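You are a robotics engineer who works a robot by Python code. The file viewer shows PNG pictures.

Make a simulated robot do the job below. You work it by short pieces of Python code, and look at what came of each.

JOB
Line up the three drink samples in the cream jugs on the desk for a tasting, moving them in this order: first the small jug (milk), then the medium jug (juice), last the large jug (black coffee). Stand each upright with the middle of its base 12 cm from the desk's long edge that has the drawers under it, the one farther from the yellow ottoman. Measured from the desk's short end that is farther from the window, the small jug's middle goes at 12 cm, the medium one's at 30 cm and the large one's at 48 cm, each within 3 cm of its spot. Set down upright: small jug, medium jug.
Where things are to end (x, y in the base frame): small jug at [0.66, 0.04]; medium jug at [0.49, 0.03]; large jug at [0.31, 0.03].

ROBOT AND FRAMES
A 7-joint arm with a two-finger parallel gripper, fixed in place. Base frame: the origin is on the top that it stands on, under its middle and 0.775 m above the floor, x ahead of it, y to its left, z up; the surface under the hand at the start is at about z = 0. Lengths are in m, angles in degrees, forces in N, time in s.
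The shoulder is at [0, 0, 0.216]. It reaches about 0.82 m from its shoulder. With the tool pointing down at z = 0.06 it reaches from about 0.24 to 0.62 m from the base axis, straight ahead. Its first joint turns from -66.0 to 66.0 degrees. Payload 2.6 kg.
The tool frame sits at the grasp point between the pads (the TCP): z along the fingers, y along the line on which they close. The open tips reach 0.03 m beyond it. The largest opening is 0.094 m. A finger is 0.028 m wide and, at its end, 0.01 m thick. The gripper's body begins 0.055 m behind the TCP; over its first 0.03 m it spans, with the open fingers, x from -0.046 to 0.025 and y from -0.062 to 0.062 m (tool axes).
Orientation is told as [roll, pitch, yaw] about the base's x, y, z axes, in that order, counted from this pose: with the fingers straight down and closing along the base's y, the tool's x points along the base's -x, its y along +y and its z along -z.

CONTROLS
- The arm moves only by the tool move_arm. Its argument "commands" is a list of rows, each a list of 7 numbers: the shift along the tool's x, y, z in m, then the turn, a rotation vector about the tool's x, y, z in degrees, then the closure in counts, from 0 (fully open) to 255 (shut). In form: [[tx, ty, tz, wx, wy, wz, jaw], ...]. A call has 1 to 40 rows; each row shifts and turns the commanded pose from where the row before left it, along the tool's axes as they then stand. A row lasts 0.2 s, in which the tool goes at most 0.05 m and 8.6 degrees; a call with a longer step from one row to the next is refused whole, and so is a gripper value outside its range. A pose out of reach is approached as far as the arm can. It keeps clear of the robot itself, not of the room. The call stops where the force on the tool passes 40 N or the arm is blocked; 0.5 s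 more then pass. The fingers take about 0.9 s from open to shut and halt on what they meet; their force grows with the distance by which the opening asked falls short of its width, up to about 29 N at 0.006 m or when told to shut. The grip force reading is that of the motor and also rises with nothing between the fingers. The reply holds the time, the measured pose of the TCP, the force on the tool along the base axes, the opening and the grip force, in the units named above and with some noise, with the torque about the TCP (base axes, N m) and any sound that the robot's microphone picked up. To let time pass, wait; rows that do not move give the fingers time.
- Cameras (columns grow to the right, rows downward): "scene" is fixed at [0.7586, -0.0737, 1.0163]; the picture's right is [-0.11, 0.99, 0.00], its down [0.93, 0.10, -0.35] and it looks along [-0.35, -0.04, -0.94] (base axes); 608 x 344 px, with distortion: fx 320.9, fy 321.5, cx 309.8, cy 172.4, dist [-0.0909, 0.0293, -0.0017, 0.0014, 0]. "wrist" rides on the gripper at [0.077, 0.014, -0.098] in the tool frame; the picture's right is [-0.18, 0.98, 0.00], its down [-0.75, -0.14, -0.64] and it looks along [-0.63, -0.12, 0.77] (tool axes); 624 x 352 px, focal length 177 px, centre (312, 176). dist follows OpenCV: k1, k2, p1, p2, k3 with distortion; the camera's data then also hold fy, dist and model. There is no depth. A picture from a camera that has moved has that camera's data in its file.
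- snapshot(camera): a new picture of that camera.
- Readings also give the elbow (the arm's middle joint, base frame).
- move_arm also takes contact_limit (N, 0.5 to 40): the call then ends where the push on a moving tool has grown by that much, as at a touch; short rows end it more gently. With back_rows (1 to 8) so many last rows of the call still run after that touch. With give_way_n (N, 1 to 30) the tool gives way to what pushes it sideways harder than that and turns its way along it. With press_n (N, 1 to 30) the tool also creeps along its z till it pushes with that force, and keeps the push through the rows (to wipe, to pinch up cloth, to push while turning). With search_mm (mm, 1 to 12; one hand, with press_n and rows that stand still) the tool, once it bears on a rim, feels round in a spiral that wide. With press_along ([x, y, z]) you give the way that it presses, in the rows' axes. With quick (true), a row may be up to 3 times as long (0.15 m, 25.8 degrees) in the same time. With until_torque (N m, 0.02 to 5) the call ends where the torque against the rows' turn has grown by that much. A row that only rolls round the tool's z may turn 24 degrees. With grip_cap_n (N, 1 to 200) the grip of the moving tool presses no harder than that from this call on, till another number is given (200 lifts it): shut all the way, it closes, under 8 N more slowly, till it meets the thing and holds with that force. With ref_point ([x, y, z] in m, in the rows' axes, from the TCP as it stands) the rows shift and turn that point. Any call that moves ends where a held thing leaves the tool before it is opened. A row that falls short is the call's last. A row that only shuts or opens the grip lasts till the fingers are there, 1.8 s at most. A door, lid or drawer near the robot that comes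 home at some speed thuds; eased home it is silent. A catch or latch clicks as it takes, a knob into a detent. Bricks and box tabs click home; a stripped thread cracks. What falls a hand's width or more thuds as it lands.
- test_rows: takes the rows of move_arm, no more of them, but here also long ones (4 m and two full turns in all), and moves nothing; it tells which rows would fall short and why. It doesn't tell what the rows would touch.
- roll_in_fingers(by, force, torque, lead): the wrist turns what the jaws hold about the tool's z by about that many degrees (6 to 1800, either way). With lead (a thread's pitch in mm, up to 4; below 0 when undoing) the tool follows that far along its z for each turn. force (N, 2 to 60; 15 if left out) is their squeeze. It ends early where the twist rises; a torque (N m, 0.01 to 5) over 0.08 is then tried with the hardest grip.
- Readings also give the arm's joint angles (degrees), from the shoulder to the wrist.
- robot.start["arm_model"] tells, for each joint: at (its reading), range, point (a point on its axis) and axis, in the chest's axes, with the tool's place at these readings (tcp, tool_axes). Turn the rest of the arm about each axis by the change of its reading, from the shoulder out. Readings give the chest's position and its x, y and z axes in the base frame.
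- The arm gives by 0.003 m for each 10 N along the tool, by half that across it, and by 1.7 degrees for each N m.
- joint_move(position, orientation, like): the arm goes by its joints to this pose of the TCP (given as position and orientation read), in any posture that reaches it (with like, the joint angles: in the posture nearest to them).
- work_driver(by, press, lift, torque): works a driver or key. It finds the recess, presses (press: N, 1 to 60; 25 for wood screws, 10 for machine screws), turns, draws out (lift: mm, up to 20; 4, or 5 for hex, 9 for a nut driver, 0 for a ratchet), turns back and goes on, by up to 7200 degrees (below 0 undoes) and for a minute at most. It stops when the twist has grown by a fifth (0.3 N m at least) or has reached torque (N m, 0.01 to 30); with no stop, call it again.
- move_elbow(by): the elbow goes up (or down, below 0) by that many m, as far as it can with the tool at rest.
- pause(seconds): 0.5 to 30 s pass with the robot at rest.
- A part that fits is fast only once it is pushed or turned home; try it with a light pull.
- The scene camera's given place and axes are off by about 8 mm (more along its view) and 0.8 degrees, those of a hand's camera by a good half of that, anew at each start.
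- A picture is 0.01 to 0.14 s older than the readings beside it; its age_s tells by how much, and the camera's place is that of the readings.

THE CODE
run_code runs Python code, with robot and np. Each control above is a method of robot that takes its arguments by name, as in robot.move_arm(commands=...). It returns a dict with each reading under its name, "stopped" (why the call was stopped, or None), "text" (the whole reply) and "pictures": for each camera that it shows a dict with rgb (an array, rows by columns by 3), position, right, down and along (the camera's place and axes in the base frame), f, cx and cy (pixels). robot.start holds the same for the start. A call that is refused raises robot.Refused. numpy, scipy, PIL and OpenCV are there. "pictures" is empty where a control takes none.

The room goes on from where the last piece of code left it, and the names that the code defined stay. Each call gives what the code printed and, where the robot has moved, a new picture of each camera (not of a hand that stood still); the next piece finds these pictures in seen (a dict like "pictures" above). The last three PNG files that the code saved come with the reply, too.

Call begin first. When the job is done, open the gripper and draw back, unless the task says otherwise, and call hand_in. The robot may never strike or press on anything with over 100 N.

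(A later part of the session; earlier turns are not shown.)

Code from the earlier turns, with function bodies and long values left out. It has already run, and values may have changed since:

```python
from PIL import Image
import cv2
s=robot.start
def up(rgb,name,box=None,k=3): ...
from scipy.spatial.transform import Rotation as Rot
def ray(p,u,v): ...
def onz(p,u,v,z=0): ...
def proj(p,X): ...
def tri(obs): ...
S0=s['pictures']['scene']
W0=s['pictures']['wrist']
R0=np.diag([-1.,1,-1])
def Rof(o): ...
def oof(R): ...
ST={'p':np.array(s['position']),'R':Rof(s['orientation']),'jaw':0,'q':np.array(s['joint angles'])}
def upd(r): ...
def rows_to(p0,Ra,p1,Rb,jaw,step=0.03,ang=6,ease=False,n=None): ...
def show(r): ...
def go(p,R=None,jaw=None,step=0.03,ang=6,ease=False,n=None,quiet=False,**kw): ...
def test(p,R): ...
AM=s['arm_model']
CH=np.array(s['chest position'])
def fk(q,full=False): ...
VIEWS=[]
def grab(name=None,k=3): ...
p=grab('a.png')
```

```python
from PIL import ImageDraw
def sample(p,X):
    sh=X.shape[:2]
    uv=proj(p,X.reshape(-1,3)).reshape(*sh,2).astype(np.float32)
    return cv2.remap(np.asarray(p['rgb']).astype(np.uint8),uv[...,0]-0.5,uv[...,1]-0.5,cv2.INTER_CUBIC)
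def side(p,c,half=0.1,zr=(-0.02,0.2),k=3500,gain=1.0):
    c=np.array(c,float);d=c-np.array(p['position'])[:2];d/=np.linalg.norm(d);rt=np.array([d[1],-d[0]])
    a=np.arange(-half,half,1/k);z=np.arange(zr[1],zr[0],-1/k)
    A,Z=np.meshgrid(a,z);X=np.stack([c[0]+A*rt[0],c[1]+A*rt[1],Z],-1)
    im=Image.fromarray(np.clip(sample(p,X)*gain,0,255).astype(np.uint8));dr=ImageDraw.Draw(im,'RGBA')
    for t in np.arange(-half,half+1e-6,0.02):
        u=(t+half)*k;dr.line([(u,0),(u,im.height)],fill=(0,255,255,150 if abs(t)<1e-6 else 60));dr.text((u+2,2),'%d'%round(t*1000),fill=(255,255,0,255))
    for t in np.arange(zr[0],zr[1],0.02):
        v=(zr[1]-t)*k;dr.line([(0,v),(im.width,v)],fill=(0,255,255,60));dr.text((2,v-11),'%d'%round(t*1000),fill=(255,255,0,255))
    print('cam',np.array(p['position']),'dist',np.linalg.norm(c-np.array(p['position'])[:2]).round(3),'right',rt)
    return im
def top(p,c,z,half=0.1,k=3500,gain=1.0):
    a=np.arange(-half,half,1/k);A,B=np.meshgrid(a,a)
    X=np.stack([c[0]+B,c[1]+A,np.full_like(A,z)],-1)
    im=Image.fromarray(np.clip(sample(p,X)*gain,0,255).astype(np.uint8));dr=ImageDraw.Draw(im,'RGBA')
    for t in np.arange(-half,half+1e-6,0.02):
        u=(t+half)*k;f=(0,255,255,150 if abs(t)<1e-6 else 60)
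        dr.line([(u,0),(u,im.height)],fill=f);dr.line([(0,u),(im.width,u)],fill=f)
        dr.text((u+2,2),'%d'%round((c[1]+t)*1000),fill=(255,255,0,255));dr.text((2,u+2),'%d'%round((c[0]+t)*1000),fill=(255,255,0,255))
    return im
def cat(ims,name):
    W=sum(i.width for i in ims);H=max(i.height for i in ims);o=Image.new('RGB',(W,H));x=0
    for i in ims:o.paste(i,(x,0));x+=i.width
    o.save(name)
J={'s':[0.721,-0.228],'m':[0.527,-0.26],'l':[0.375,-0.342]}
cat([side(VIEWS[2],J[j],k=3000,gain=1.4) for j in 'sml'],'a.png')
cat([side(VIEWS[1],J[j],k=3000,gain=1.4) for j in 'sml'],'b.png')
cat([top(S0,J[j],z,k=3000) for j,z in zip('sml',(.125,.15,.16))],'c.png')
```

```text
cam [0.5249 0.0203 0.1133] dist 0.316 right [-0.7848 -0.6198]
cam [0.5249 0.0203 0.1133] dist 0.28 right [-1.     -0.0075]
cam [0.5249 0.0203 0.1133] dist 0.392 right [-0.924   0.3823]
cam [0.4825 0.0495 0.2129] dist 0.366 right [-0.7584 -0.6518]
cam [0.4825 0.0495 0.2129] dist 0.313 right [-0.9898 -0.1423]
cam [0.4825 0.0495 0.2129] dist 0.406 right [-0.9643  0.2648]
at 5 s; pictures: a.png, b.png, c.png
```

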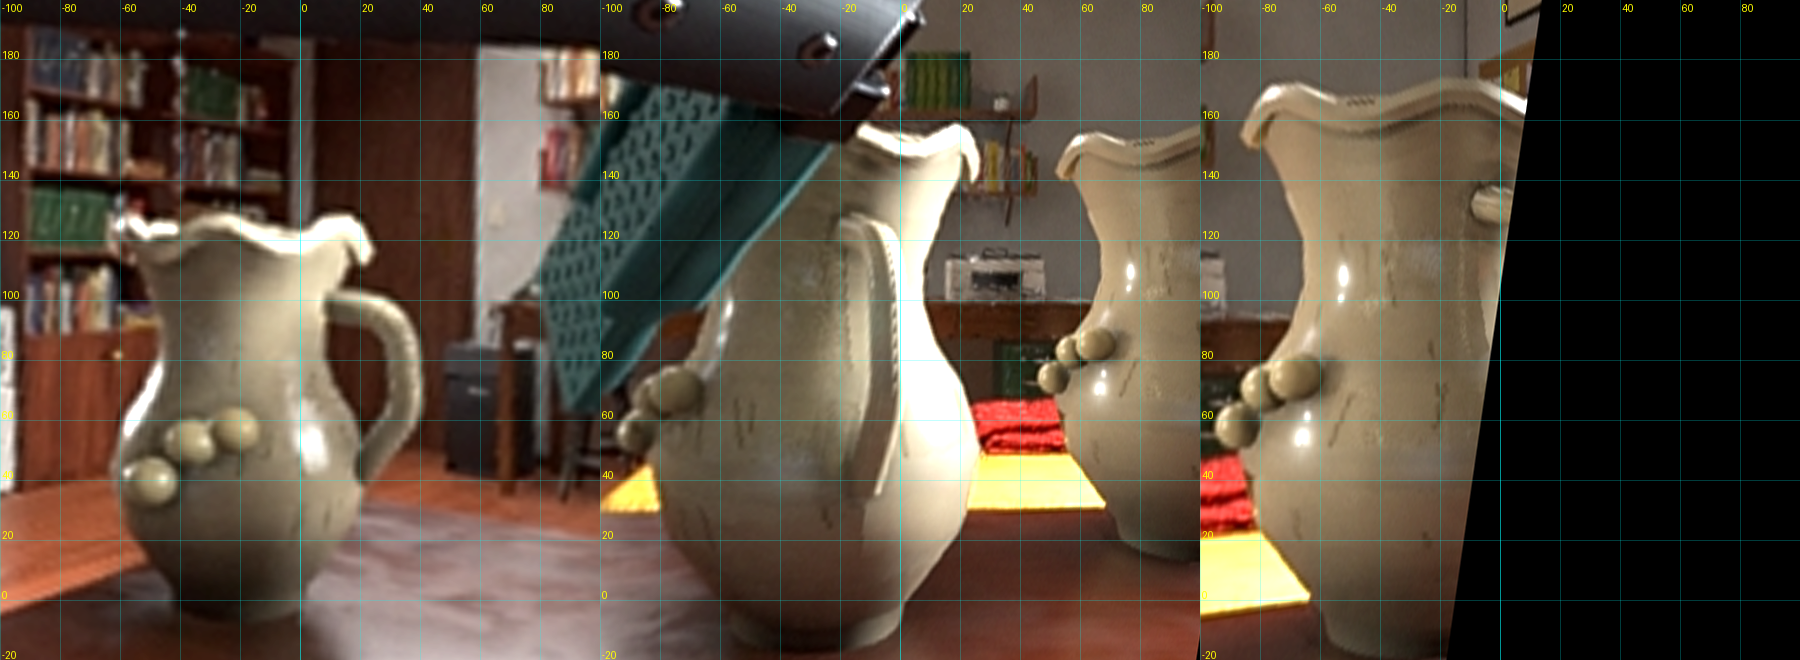

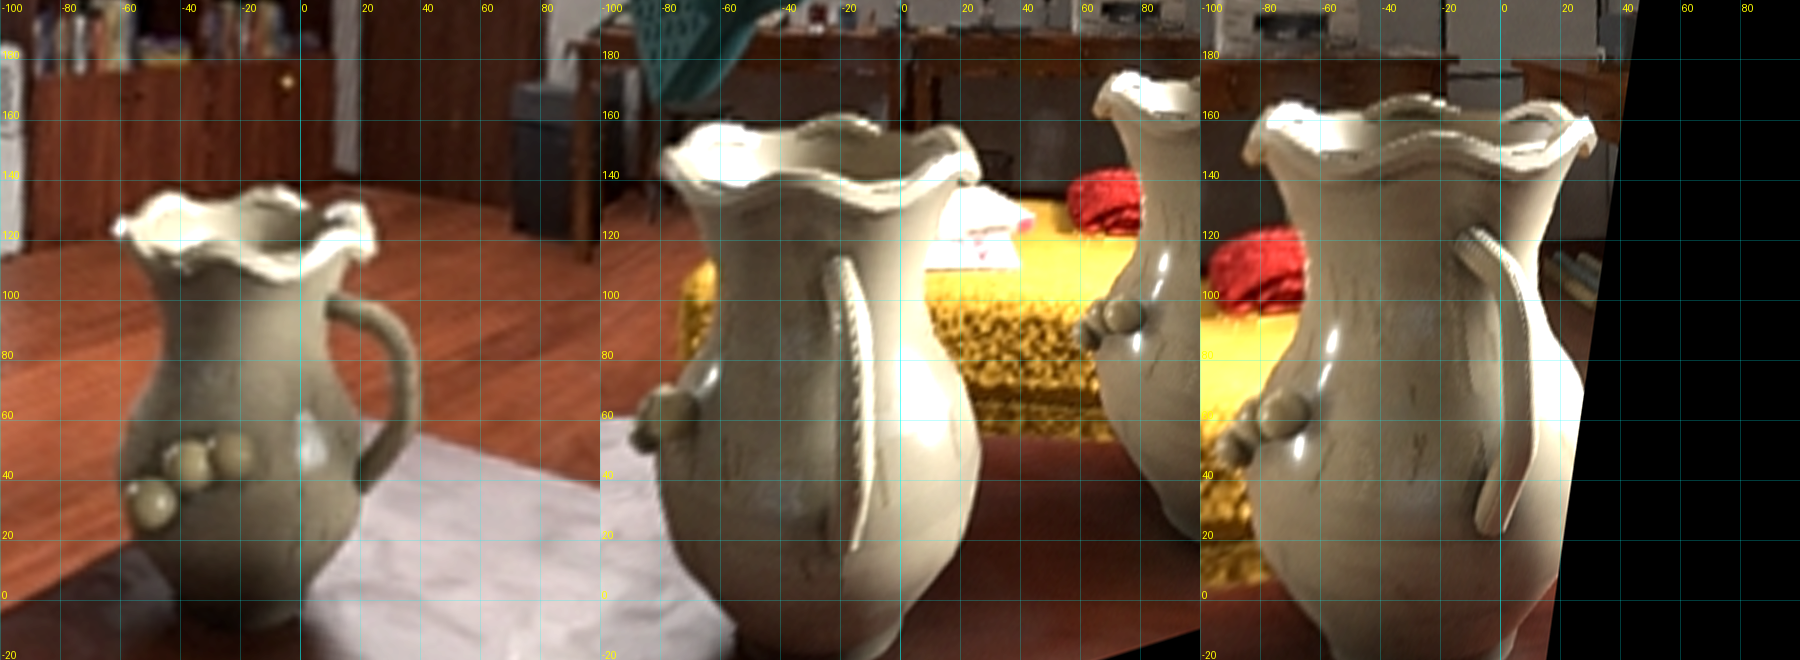

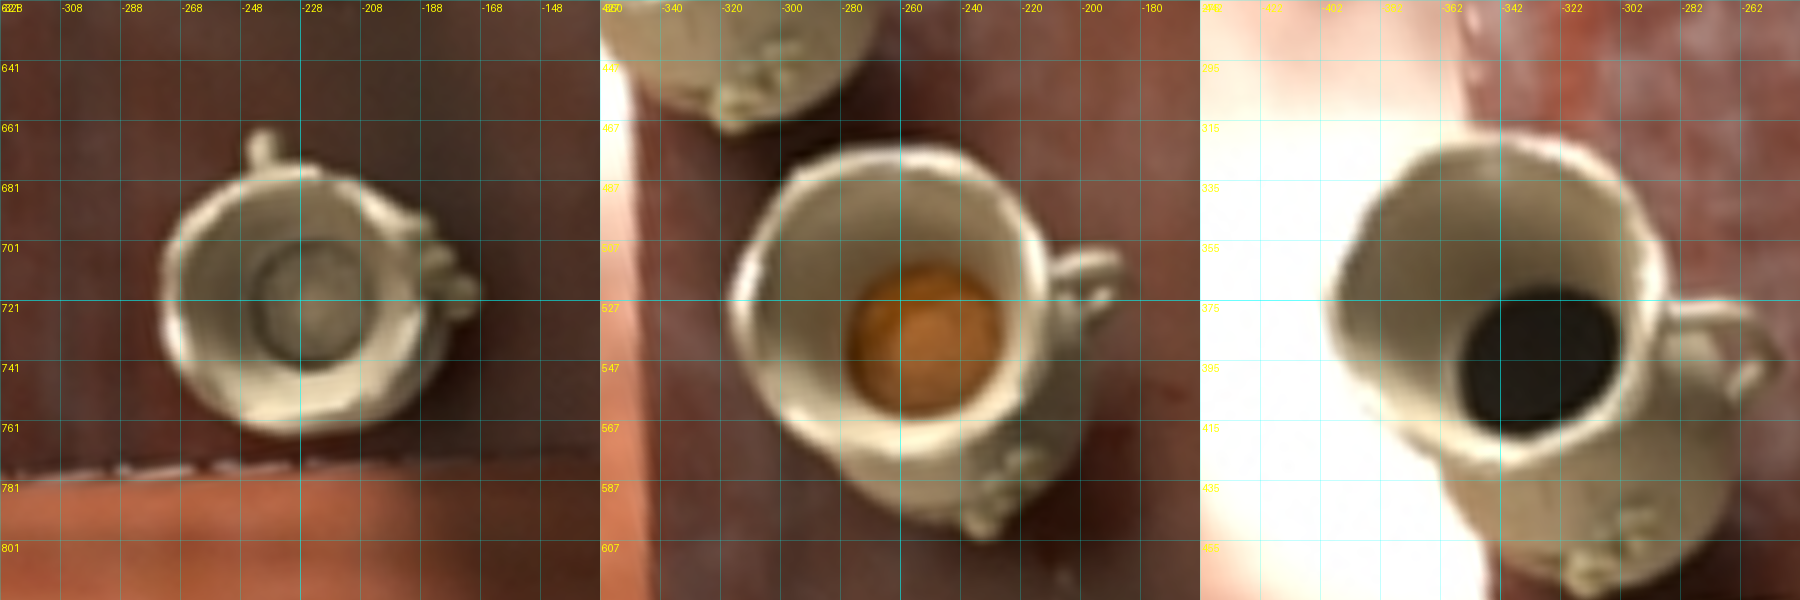

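```python
def RT(yaw,down,roll=0):
    return Rof([0,-(90-down),yaw])@Rot.from_euler('z',roll,degrees=True).as_matrix()
def still(n=2):
    r=robot.move_arm(commands=[[0,0,0,0,0,0,ST['jaw']]]*n);upd(r);return r
SC=[]
def grab(name=None,k=3):
    r=robot.pause(seconds=0.5);upd(r)
    p=dict(robot.snapshot(camera='wrist')['pictures']['wrist']);p['tp']=ST['p'].copy();p['tR']=ST['R'].copy();p['q']=ST['q'].copy();VIEWS.append(p)
    q=dict(robot.snapshot(camera='scene')['pictures']['scene']);q['tp']=ST['p'].copy();q['tR']=ST['R'].copy();q['q']=ST['q'].copy();SC.append(q)
    if name: up(p['rgb'],name,None,k)
    return p
grab()
r=go([0.68,-0.06,0.13],RT(-48,35));grab()
r=go([0.50,-0.06,0.15],RT(-80,35));grab()
r=go([0.42,-0.12,0.15],RT(-90,35));grab()
r=go([0.50,-0.06,0.30],RT(-55,40));grab()
cat([Image.fromarray(np.rot90(v['rgb'],2)) for v in VIEWS[-4:-2]],'a.png')
cat([Image.fromarray(np.rot90(v['rgb'],2)) for v in VIEWS[-2:]],'b.png')
# finger pad shape in tool frame
p=dict(VIEWS[-3]);
ims=[]
for sy in(-1,1):
    k=6000;zz=np.arange(-0.07,0.05,1/k);xx=np.arange(-0.04,0.04,1/k);Z,X=np.meshgrid(zz,xx)
    P=np.stack([X,np.full_like(X,sy*0.047),Z],-1)@p['tR'].T+p['tp']
    im=Image.fromarray(np.clip(sample(p,P)*1.6,0,255).astype(np.uint8));dr=ImageDraw.Draw(im,'RGBA')
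    for t in np.arange(-0.07,0.05,0.01): u=(t+0.07)*k;dr.line([(u,0),(u,im.height)],fill=(255,255,0,70));dr.text((u+2,2),'%d'%round(t*1000))
    for t in np.arange(-0.04,0.04,0.01): u=(t+0.04)*k;dr.line([(0,u),(im.width,u)],fill=(255,255,0,70));dr.text((2,u+2),'%d'%round(t*1000))
    ims.append(im)
cat(ims,'c.png')
```

```text
{'stopped': None, 'clock': 6.9, 'position': [0.6794, -0.0624, 0.1303], 'orientation': [-0.5, -54.7, -47.9], 'wrist_force': [0.4, -0.3, 0.3], 'torque': [-0.01, -0.02, 0.01], 'width': 0.0939, 'grip_force': 0.0, 'joint angles': [-14.6, 60.8, -19.0, 55.0, -57.1, 48.4, 73.1], 'elbow': [0.2781, 0.064, 0.345]}
  > joints allow a turn about the tool's z of: [150.0, -250.0]
{'stopped': None, 'clock': 9.1, 'position': [0.4979, -0.0599, 0.1503], 'orientation': [0.6, -55.4, -80.2], 'wrist_force': [0.5, 0.9, 0.5], 'torque': [0.02, 0.02, 0.04], 'width': 0.0939, 'grip_force': 0.1, 'joint angles': [-33.3, 43.7, -30.8, 88.9, -60.5, 69.4, 95.2], 'elbow': [0.2002, 0.1147, 0.4252]}
  > joints allow a turn about the tool's z of: [160.0, -270.0]
{'stopped': None, 'clock': 10.8, 'position': [0.4206, -0.1199, 0.1502], 'orientation': [-0.2, -54.9, -89.7], 'wrist_force': [0.0, -0.1, 0.3], 'torque': [0.01, -0.01, 0.02], 'width': 0.0939, 'grip_force': 0.1, 'joint angles': [-33.2, 36.3, -35.4, 104.1, -61.1, 66.7, 102.3], 'elbow': [0.1802, 0.0972, 0.4508]}
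  > joints allow a turn about the tool's z of: [160.0, -280.0]
{'stopped': None, 'clock': 13.0, 'position': [0.4998, -0.0589, 0.2992], 'orientation': [0.0, -50.1, -55.0], 'wrist_force': [0.9, 0.1, -0.4], 'torque': [-0.01, 0.01, 0.01], 'width': 0.0939, 'grip_force': 0.1, 'joint angles': [-33.4, 18.6, -30.3, 92.9, -60.4, 61.3, 67.1], 'elbow': [0.1079, 0.0551, 0.5001]}
  > joints allow a turn about the tool's z of: [200.0, -240.0]
at 13 s; pictures: scene, wrist, a.png, b.png, c.png
```

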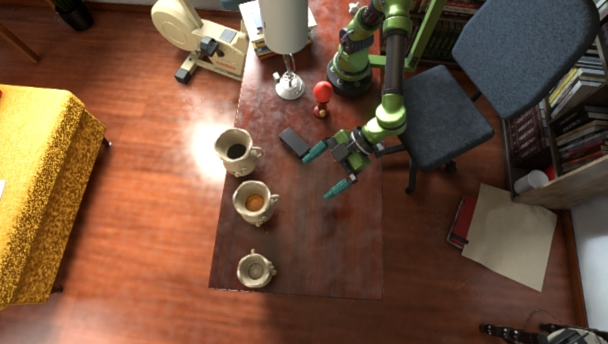

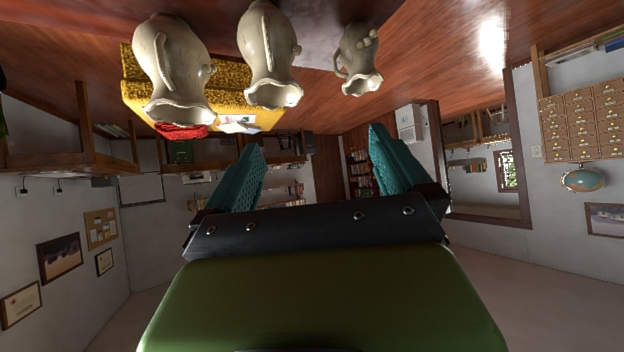

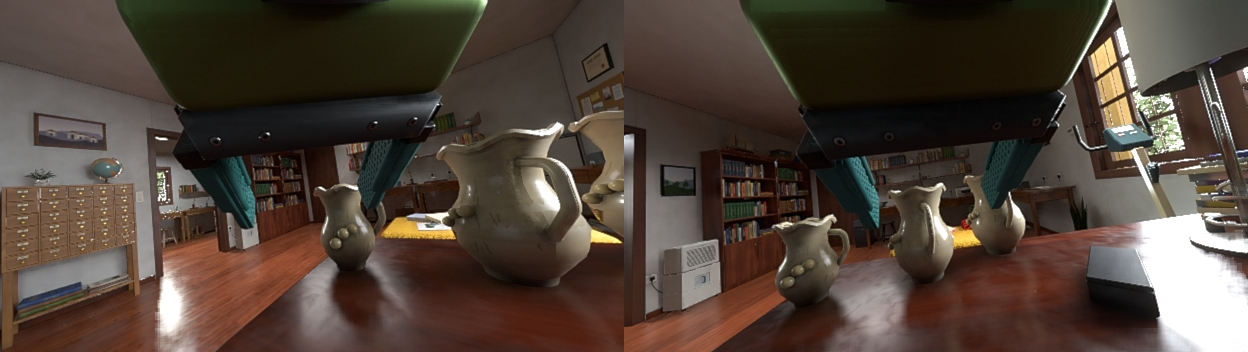

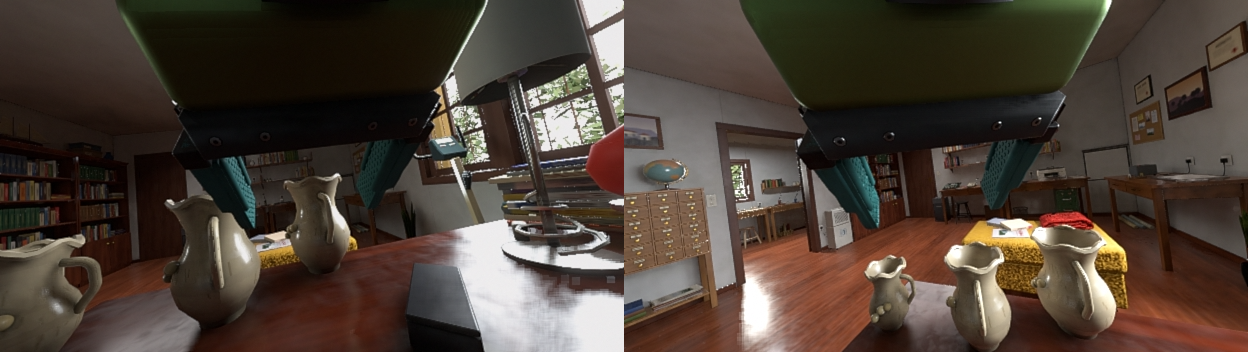

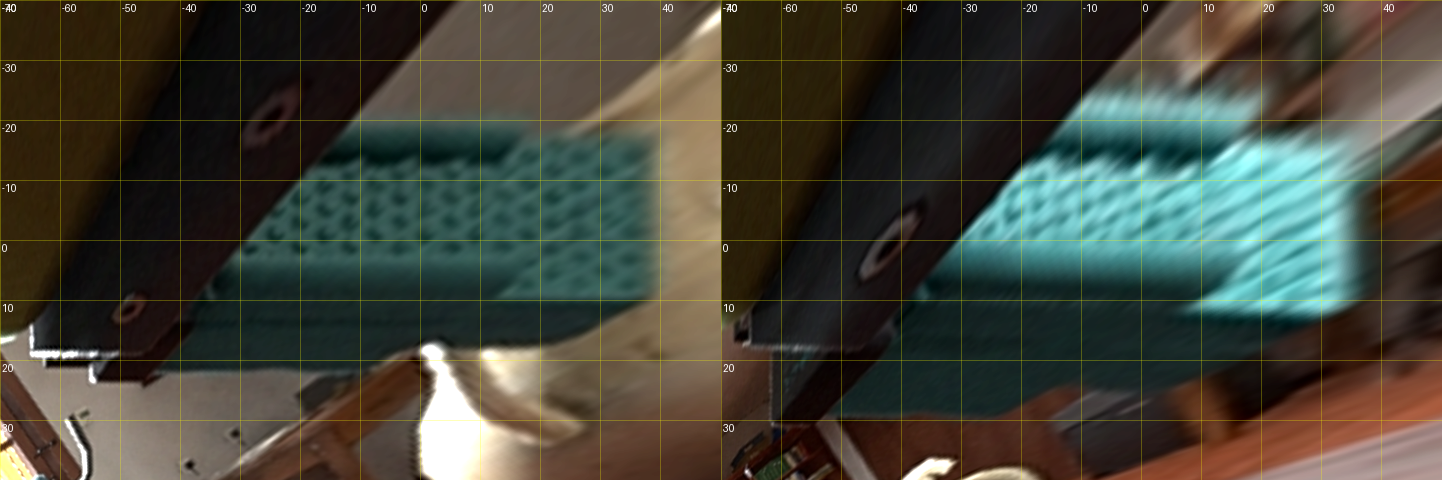

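```python
Rn=RT(-55,40,-90);r=go([0.50,-0.06,0.30],Rn,ang=8);grab()
Rn=RT(-55,40,-179);r=go([0.50,-0.06,0.30],Rn,ang=8);grab()
test([0.64,-0.17,0.27],RT(-25,35,180))
up(SC[-1]['rgb'],'a.png',(270,80,440,230),6)
up(SC[-2]['rgb'],'b.png',(270,80,440,230),6)
up(SC[-3]['rgb'],'c.png',(270,80,440,230),6)
```

```text
{'stopped': None, 'clock': 16.2, 'position': [0.4997, -0.0606, 0.3009], 'orientation': [-49.8, 0.1, 35.4], 'wrist_force': [-0.3, 0.2, 0.1], 'torque': [0.0, 0.04, 0.02], 'width': 0.0939, 'grip_force': 0.0, 'joint angles': [-26.6, 17.5, -22.0, 92.8, -63.6, 62.8, -22.5], 'elbow': [0.1087, 0.0455, 0.504]}
  > joints allow a turn about the tool's z of: [200.0, -150.0]
{'stopped': None, 'clock': 19.5, 'position': [0.5001, -0.0601, 0.3006], 'orientation': [-0.7, 50.2, 123.9], 'wrist_force': [0.2, 0.5, 0.9], 'torque': [-0.01, 0.01, 0.01], 'width': 0.0939, 'grip_force': 0.0, 'joint angles': [-21.5, 17.2, -15.5, 92.7, -67.0, 64.6, -110.1], 'elbow': [0.1127, 0.0375, 0.5026]}
  > joints allow a turn about the tool's z of: [360.0, -60.0]
every row is in reach
at 20 s; pictures: scene, wrist, a.png, b.png, c.png
```

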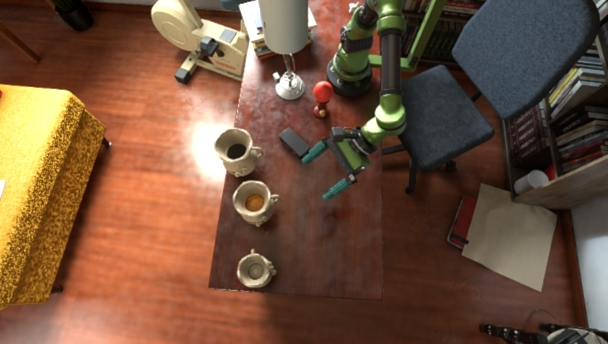

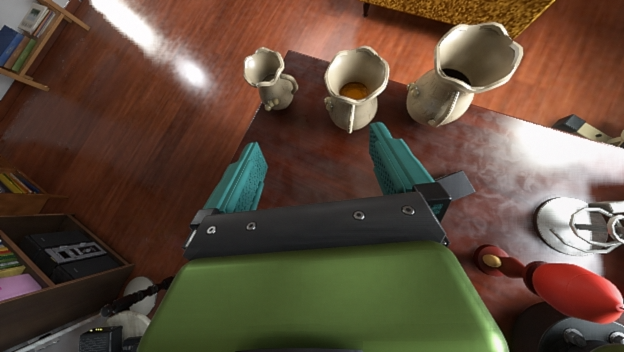

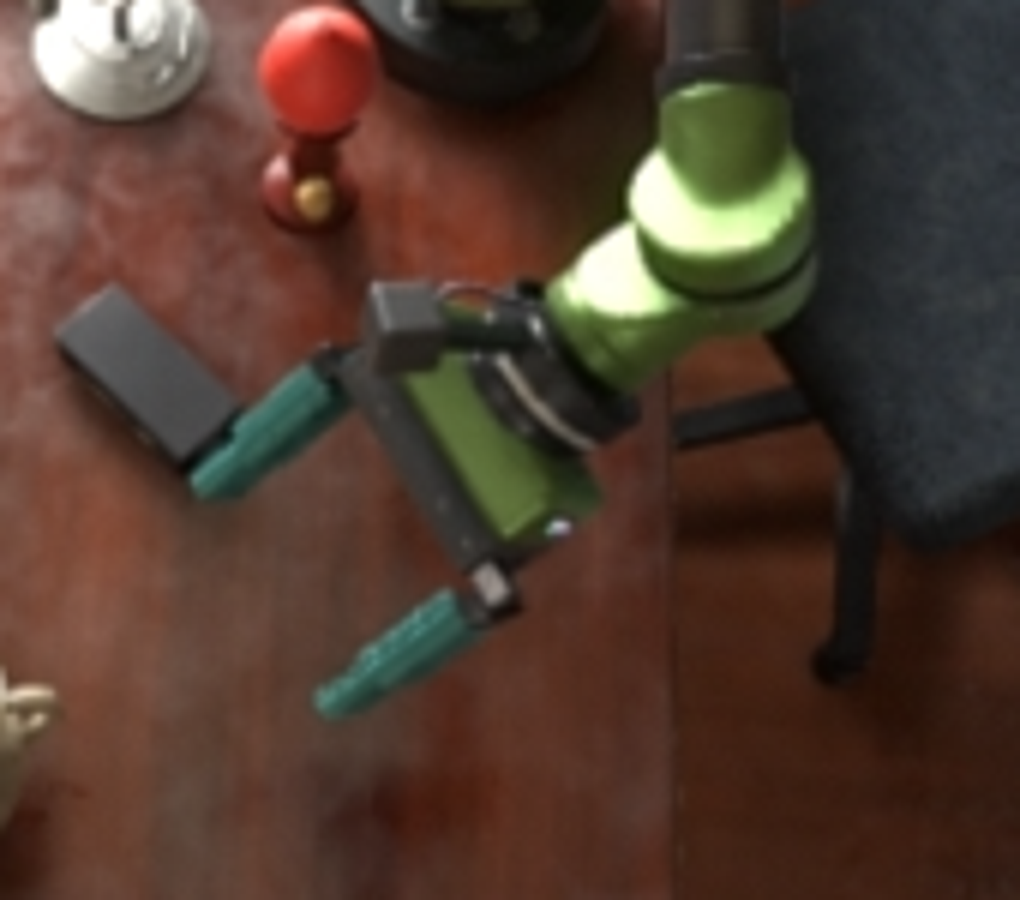

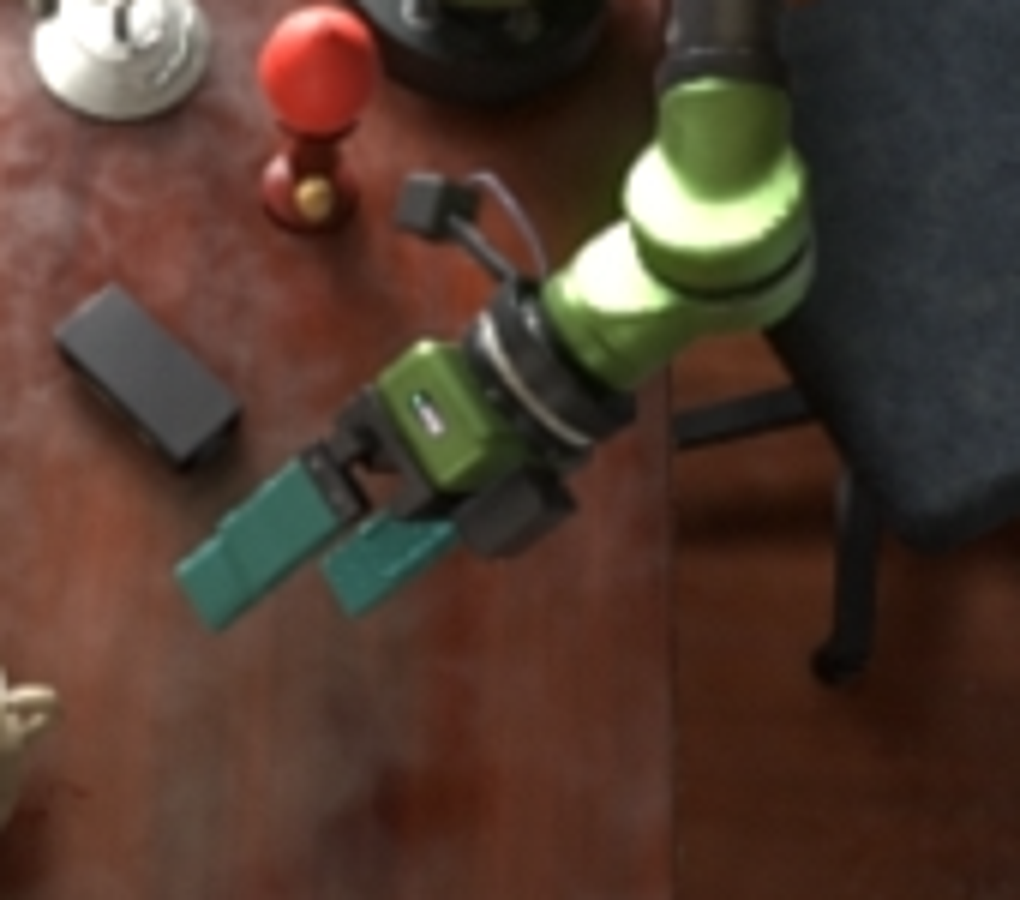

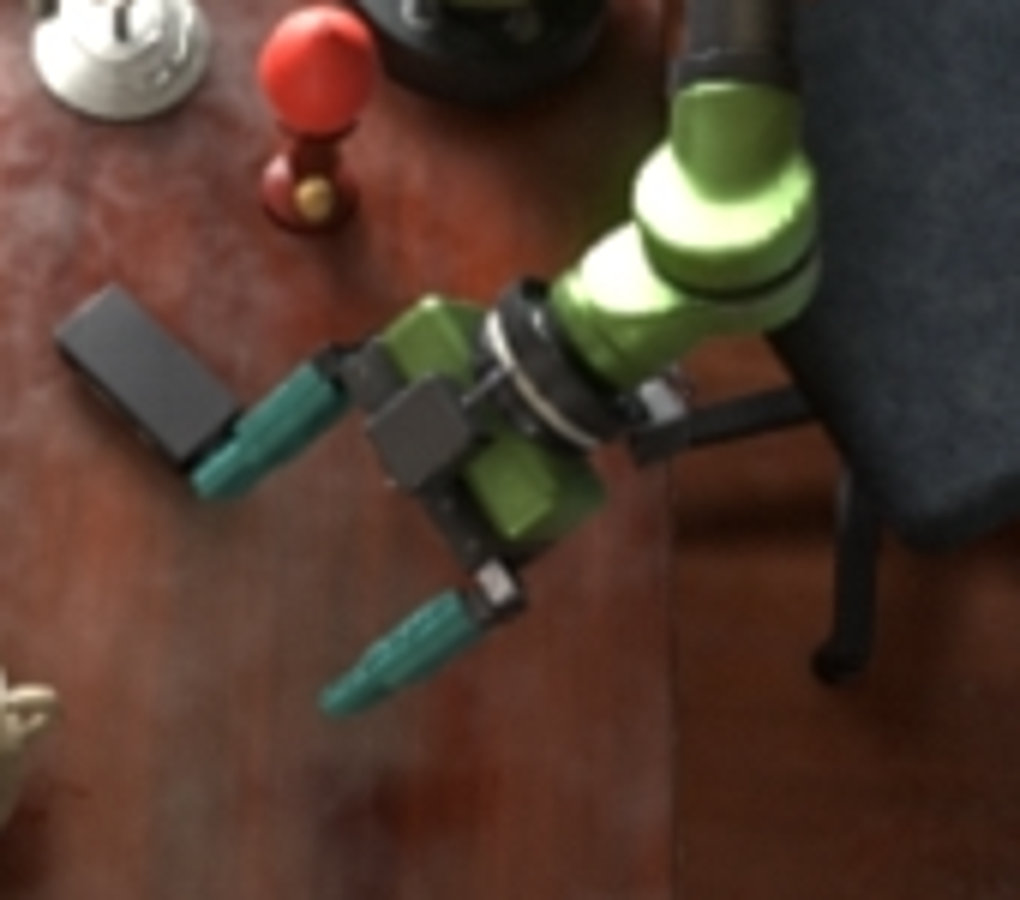

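```python
r=go([0.70,-0.17,0.26],RT(-30,35,180));grab()
r=go([0.73,-0.16,0.26],RT(-15,30,180));grab()
r=go([0.56,-0.18,0.27],RT(-50,40,180));grab()
r=go([0.42,-0.25,0.28],RT(-75,40,180));grab()
r=go([0.58,-0.02,0.26],RT(-55,40,180));grab()
cat([Image.fromarray(v['rgb']) for v in VIEWS[-5:-2]],'a.png')
cat([Image.fromarray(v['rgb']) for v in VIEWS[-2:]],'b.png')
print(len(VIEWS))
```

```text
{'stopped': None, 'clock': 22.1, 'position': [0.6998, -0.1699, 0.2587], 'orientation': [-0.1, 54.9, 150.1], 'wrist_force': [-0.4, 0.0, -0.3], 'torque': [-0.01, -0.05, 0.01], 'width': 0.0939, 'grip_force': 0.1, 'joint angles': [10.2, 49.6, 2.8, 49.5, -46.1, 37.9, -147.0], 'elbow': [0.2477, -0.046, 0.3994]}
  > joints allow a turn about the tool's z of: [360.0, -30.0]
{'stopped': None, 'clock': 23.6, 'position': [0.7312, -0.1614, 0.2604], 'orientation': [0.4, 60.0, 164.9], 'wrist_force': [-0.5, 0.5, -0.4], 'torque': [-0.01, 0.02, 0.03], 'width': 0.0939, 'grip_force': 0.1, 'joint angles': [18.3, 54.1, 17.1, 45.4, -41.0, 27.6, -163.9], 'elbow': [0.2576, -0.0763, 0.3784]}
  > joints allow a turn about the tool's z of: [360.0, -10.0]
{'stopped': None, 'clock': 25.7, 'position': [0.5583, -0.1816, 0.2739], 'orientation': [-0.3, 49.7, 130.0], 'wrist_force': [0.4, -0.6, -0.2], 'torque': [0.02, 0.02, 0.01], 'width': 0.0939, 'grip_force': 0.1, 'joint angles': [-1.6, 27.1, -13.5, 83.2, -53.3, 43.9, -123.5], 'elbow': [0.1682, -0.0025, 0.481]}
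  > joints allow a turn about the tool's z of: [360.0, -50.0]
{'stopped': None, 'clock': 27.7, 'position': [0.4196, -0.2483, 0.2757], 'orientation': [-0.1, 50.2, 104.9], 'wrist_force': [0.4, -0.4, -0.3], 'torque': [-0.02, 0.02, -0.03], 'width': 0.0939, 'grip_force': 0.1, 'joint angles': [-6.3, 14.9, -25.0, 101.4, -65.6, 55.3, -106.1], 'elbow': [0.1047, -0.0003, 0.5113]}
  > joints allow a turn about the tool's z of: [360.0, -60.0]
{'stopped': None, 'clock': 30.6, 'position': [0.5796, -0.0208, 0.2588], 'orientation': [0.0, 50.0, 125.1], 'wrist_force': [0.3, 0.2, -0.3], 'torque': [0.01, -0.02, 0.0], 'width': 0.0939, 'grip_force': 0.1, 'joint angles': [-20.1, 35.1, -13.0, 73.2, -64.1, 67.8, -112.5], 'elbow': [0.1921, 0.0643, 0.4562]}
  > joints allow a turn about the tool's z of: [360.0, -60.0]
15
at 31 s; pictures: scene, wrist, a.png, b.png
```

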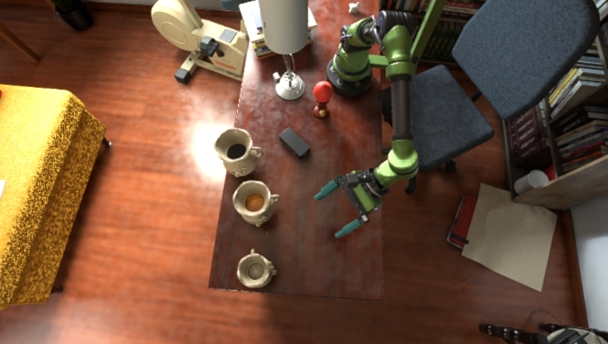

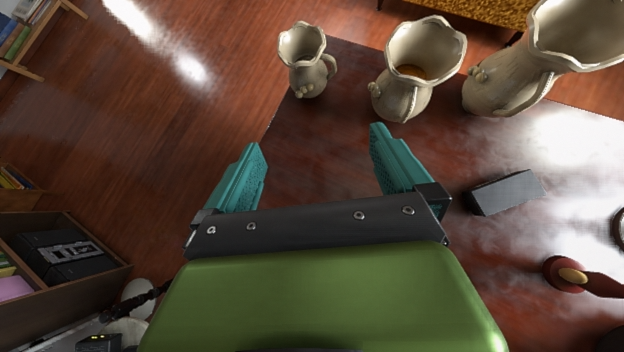

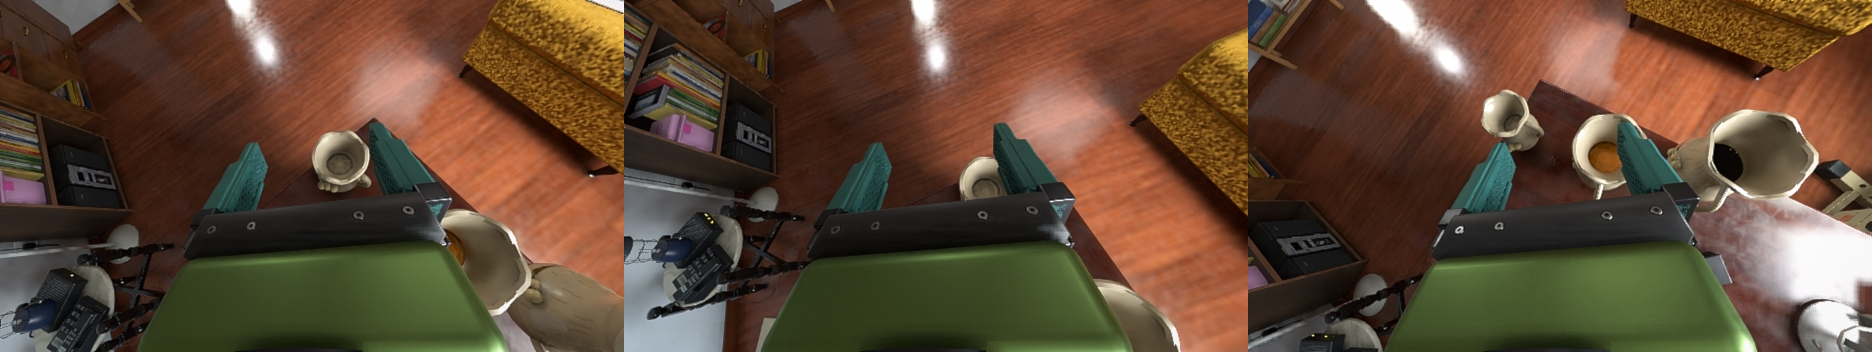

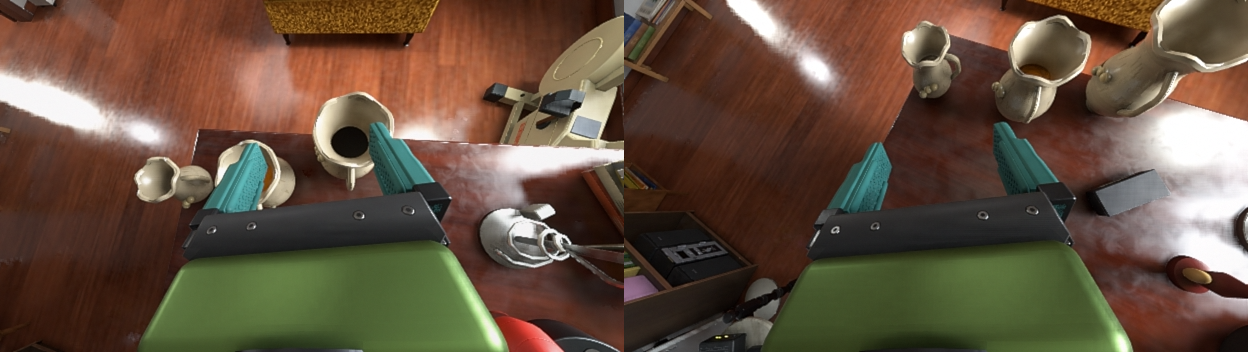

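```python
from scipy.optimize import least_squares
import time
ALL=[W0]+VIEWS
sift=cv2.SIFT_create(nfeatures=4000,contrastThreshold=0.015)
mask=np.full((352,624),255,np.uint8)
cv2.fillPoly(mask,[np.array([[130,352],[178,255],[185,205],[245,138],[265,138],[272,165],[262,203],[378,192],[364,150],[365,118],[388,118],[412,140],[455,190],[452,240],[515,352]])],0)
def feats(p,m=None):
    g=cv2.cvtColor(np.asarray(p['rgb']).astype(np.uint8),cv2.COLOR_RGB2GRAY)
    g=cv2.createCLAHE(2.0,(6,4)).apply(g)
    g=cv2.resize(g,None,fx=2,fy=2,interpolation=cv2.INTER_CUBIC)
    kp,de=sift.detectAndCompute(g,None if m is None else cv2.resize(m,None,fx=2,fy=2,interpolation=cv2.INTER_NEAREST))
    de=np.sqrt(de/de.sum(1,keepdims=True))
    return (np.array([k.pt for k in kp])+0.25)/2,de.astype(np.float32)   # pixel-edge coordinates
F=[feats(p,mask) for p in ALL]
def camR(p): return np.stack([p['right'],p['down'],p['along']],1)
def nrm(p,uv):
    if p.get('dist') is not None:
        K=np.array([[p['f'],0,p['cx']],[0,p.get('fy',p['f']),p['cy']],[0,0,1.]])
        xy=cv2.undistortPoints(uv.reshape(-1,1,2).astype(float),K,np.array(p['dist'],float))[:,0]
    else: xy=(uv-[p['cx'],p['cy']])/p['f']
    return np.c_[xy,np.ones(len(xy))]
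def epi(Ra,ca,xa,Rb,cb,xb):
    da=xa@Ra.T;db=xb@Rb.T;t=cb-ca;t=t/np.linalg.norm(t)
    na=np.cross(t,da);nb=np.cross(t,db);e=(na*db).sum(1)
    ga=(nb@Ra)[:,:2];gb=(na@Rb)[:,:2]
    return e/np.sqrt((ga**2).sum(1)+(gb**2).sum(1))*177
bf=cv2.BFMatcher()
PAIRS=[]
for i in range(len(ALL)):
    for j in range(i+1,len(ALL)):
        a,b=ALL[i],ALL[j]
        if np.linalg.norm(a['position']-b['position'])<0.02: continue
        m=[x for x,y in bf.knnMatch(F[i][1],F[j][1],k=2) if x.distance<0.75*y.distance]
        if len(m)<8: continue
        xa=nrm(a,F[i][0][[x.queryIdx for x in m]]);xb=nrm(b,F[j][0][[x.trainIdx for x in m]])
        e=epi(camR(a),a['position'],xa,camR(b),b['position'],xb);ok=abs(e)<5
        if ok.sum()>=8: PAIRS.append((i,j,xa[ok],xb[ok]))
print(len(PAIRS),sum(len(x[2]) for x in PAIRS))
N=len(ALL)
def pose(x,i):
    p=ALL[i];R=camR(p);d=x[6+6*i:12+6*i]
    return R@Rot.from_rotvec(x[:3]+d[:3]).as_matrix(), p['position']+R@(x[3:6]+d[3:])
def res(x):
    P=[pose(x,i) for i in range(N)]
    r=np.concatenate([epi(*P[i],xa,*P[j],xb) for i,j,xa,xb in PAIRS])/0.5
    r=np.sign(r)*np.sqrt(np.log1p(r*r))
    d=x[6:].reshape(-1,6)/np.array([.002]*3+[.0007]*3)
    return np.r_[r,d.ravel(),x[:3]/0.01,x[3:6]/0.004]
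sol=least_squares(res,np.zeros(6+6*N),x_scale=0.001,max_nfev=30)
x=sol.x;cov=np.linalg.inv(sol.jac.T@sol.jac)
print(np.degrees(x[:3]),x[3:6]*1000,np.sqrt(np.diag(cov))[:6]*[57,57,57,1e3,1e3,1e3])
for xx in(x*0,np.r_[x[:6],x[6:]*0],x):
    P=[pose(xx,i) for i in range(N)];print(np.median(abs(np.concatenate([epi(*P[i],xa,*P[j],xb) for i,j,xa,xb in PAIRS]))))
print(x[6:].reshape(-1,6)*[57,57,57,1e3,1e3,1e3])
```

```text
57 8531
[-0.5418 -0.2648 -0.5519] [-0.4646  1.0013 -9.0708] [0.0407 0.0516 0.0637 0.4534 0.681  0.8894]
0.5182554336167786
0.312033078838582
0.10448250668578433
[[ 0.0208 -0.0184  0.0846  0.262   0.0448  0.2486]
 [ 0.0484  0.0335  0.0188  0.0441 -0.1238  0.2896]
 [-0.0567  0.1323  0.0972 -0.7883 -0.023  -0.4228]
 [-0.0188 -0.0788  0.0223 -0.6072  0.2581 -0.2026]
 [ 0.0069 -0.075  -0.0124  0.4387 -0.3511 -0.22  ]
 [-0.0617 -0.0525  0.0231  0.2855 -0.0263 -0.1112]
 [ 0.0508  0.0513  0.0405  0.243  -0.0167 -0.1794]
 [ 0.0076 -0.0055 -0.1061  0.5931  0.2076  0.5734]
 [-0.0684 -0.0566 -0.053   0.3088 -0.0108 -0.1217]
 [ 0.0378  0.064  -0.0728 -0.5553 -0.2512 -0.0466]
 [ 0.072  -0.0142 -0.0202 -0.4276  0.4368  0.2441]
 [-0.0142  0.0303 -0.1186  0.222  -0.5707 -0.2599]
 [-0.0159 -0.0166  0.0453 -0.3154  0.4386  0.2341]
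 [ 0.0603 -0.024  -0.0248  0.3661  0.2899  0.2283]
 [-0.0052  0.0195 -0.0359 -0.2155 -0.5965  0.0136]
 [-0.0852  0.0002  0.0901  0.1319  0.3247 -0.5453]]
at 31 s; pictures: none, as the robot has not moved
```

```python
HE=x[:6].copy()
def cor(p,d=np.zeros(6)):
    q=dict(p);R=camR(p);Rn=R@Rot.from_rotvec(HE[:3]+d[:3]).as_matrix()
    q['position']=p['position']+R@(HE[3:]+d[3:]);q['right'],q['down'],q['along']=Rn.T;return q
V=[cor(p,x[12+6*i:18+6*i]) for i,p in enumerate(VIEWS)]
p=cor(VIEWS[5]);ims=[]
for sy in(-1,1):
    k=6000;zz=np.arange(-0.07,0.05,1/k);xx=np.arange(-0.04,0.04,1/k);Z,X=np.meshgrid(zz,xx)
    P=np.stack([X,np.full_like(X,sy*0.047),Z],-1)@p['tR'].T+p['tp']
    im=Image.fromarray(np.clip(sample(p,P)*1.6,0,255).astype(np.uint8));dr=ImageDraw.Draw(im,'RGBA')
    for t in np.arange(-0.07,0.05,0.01): u=(t+0.07)*k;dr.line([(u,0),(u,im.height)],fill=(255,255,0,70));dr.text((u+2,2),'%d'%round(t*1000))
    for t in np.arange(-0.04,0.04,0.01): u=(t+0.04)*k;dr.line([(0,u),(im.width,u)],fill=(255,255,0,70));dr.text((2,u+2),'%d'%round(t*1000))
    ims.append(im)
cat(ims,'c.png')
J={'s':[0.738,-0.214],'m':[0.553,-0.247],'l':[0.40,-0.328]}
cat([side(V[i],J['s'],k=3000,gain=1.4) for i in (3,4,5)],'a.png')
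cat([top(V[i],J[j],z,k=3000) for i,j,z in [(10,'s',.125),(12,'m',.15),(13,'l',.16)]],'b.png')
```

```text
cam [0.5176 0.0269 0.1147] dist 0.327 right [-0.7377 -0.6751]
cam [0.6021 0.0475 0.1255] dist 0.295 right [-0.8873 -0.4611]
cam [0.4898 0.0728 0.1435] dist 0.379 right [-0.7561 -0.6544]
at 31 s; pictures: c.png, a.png, b.png
```

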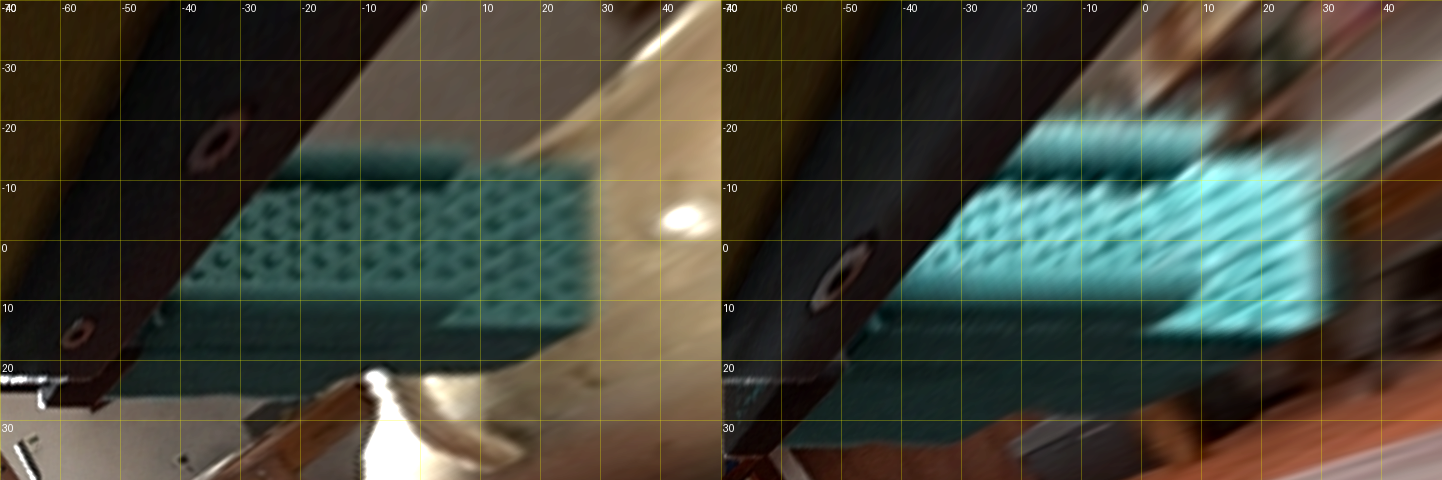

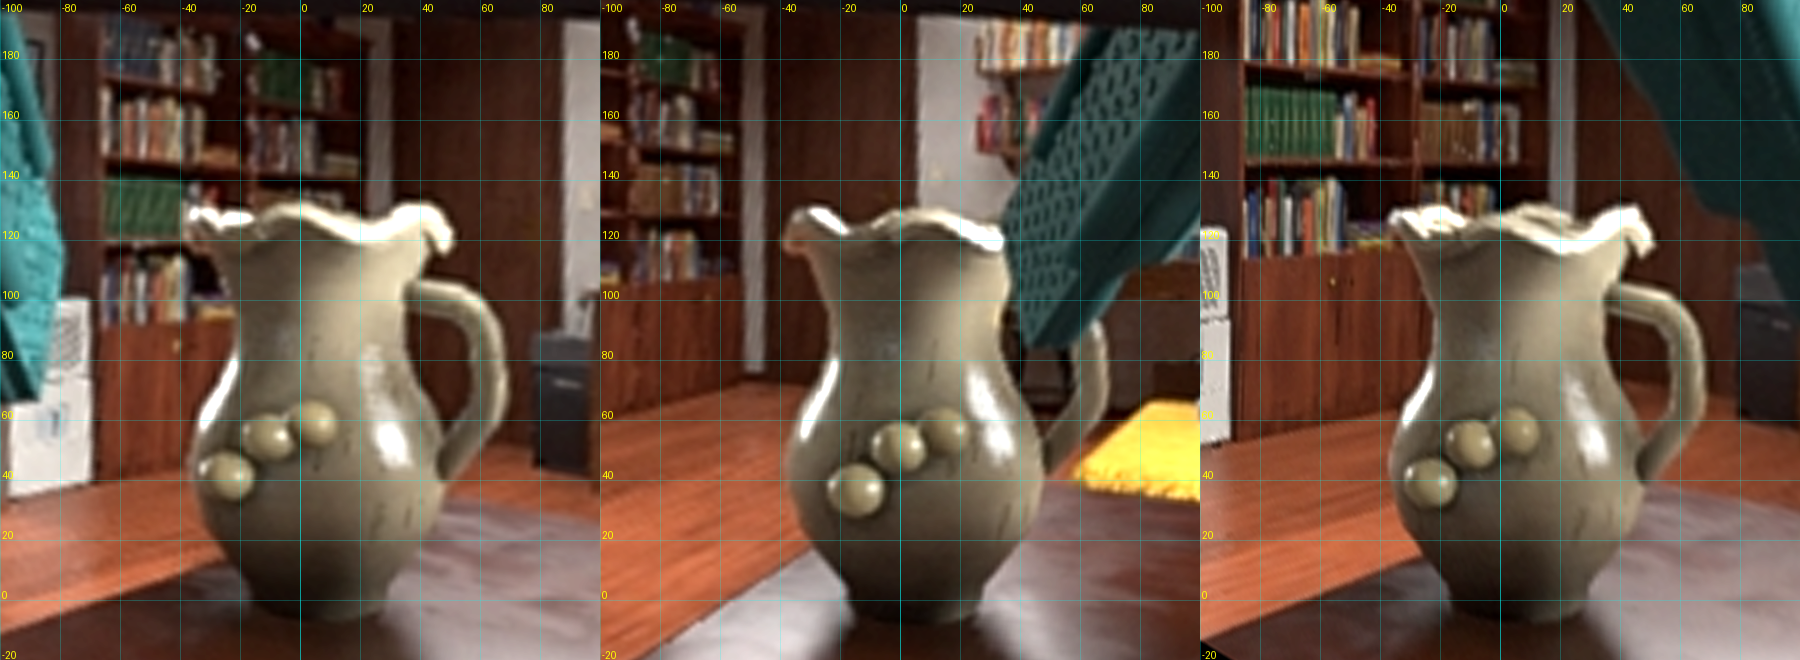

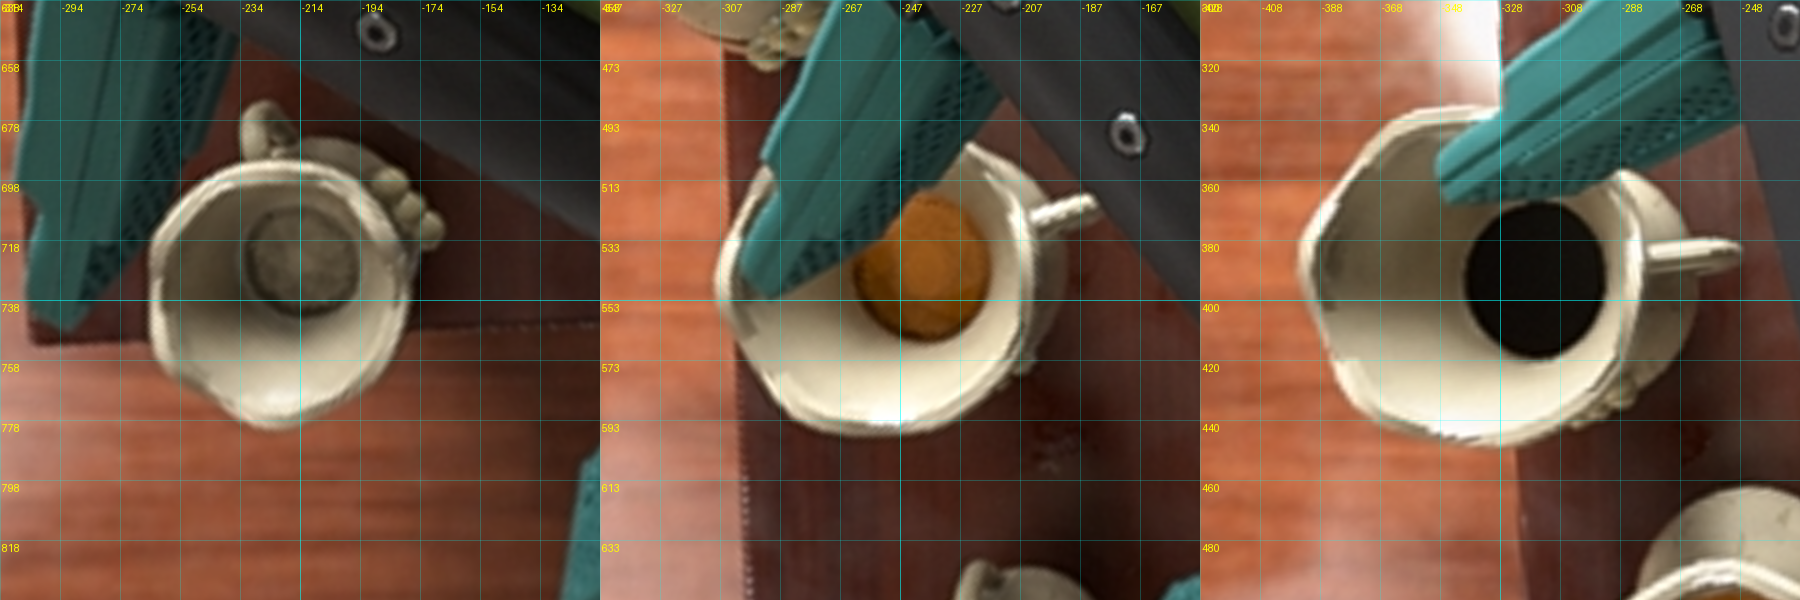

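```python
J={'s':[0.735,-0.220],'m':[0.544,-0.254],'l':[0.392,-0.337]}
cat([side(V[i],J['m'],k=3000,gain=1.4) for i in (4,5,6)],'a.png')
cat([side(V[i],J['l'],k=3000,gain=1.4) for i in (1,6,7)],'b.png')
cat([side(V[i],J['s'],k=3000,gain=1.4) for i in (4,6,14)],'c.png')
```

```text
cam [0.6021 0.0475 0.1255] dist 0.307 right [-0.9819  0.1893]
cam [0.4898 0.0728 0.1435] dist 0.331 right [-0.9865 -0.1636]
cam [0.436  0.013  0.1433] dist 0.288 right [-0.927  -0.3751]
cam [0.4755 0.0561 0.2129] dist 0.402 right [-0.9782  0.2078]
cam [0.436  0.013  0.1433] dist 0.353 right [-0.9922  0.1246]
cam [0.4352 0.0585 0.3044] dist 0.398 right [-0.9941  0.1086]
cam [0.6021 0.0475 0.1255] dist 0.299 right [-0.8956 -0.4449]
cam [0.436  0.013  0.1433] dist 0.379 right [-0.6146 -0.7888]
cam [ 0.5514 -0.0059  0.3899] dist 0.282 right [-0.7591 -0.651 ]
at 31 s; pictures: a.png, b.png, c.png
```

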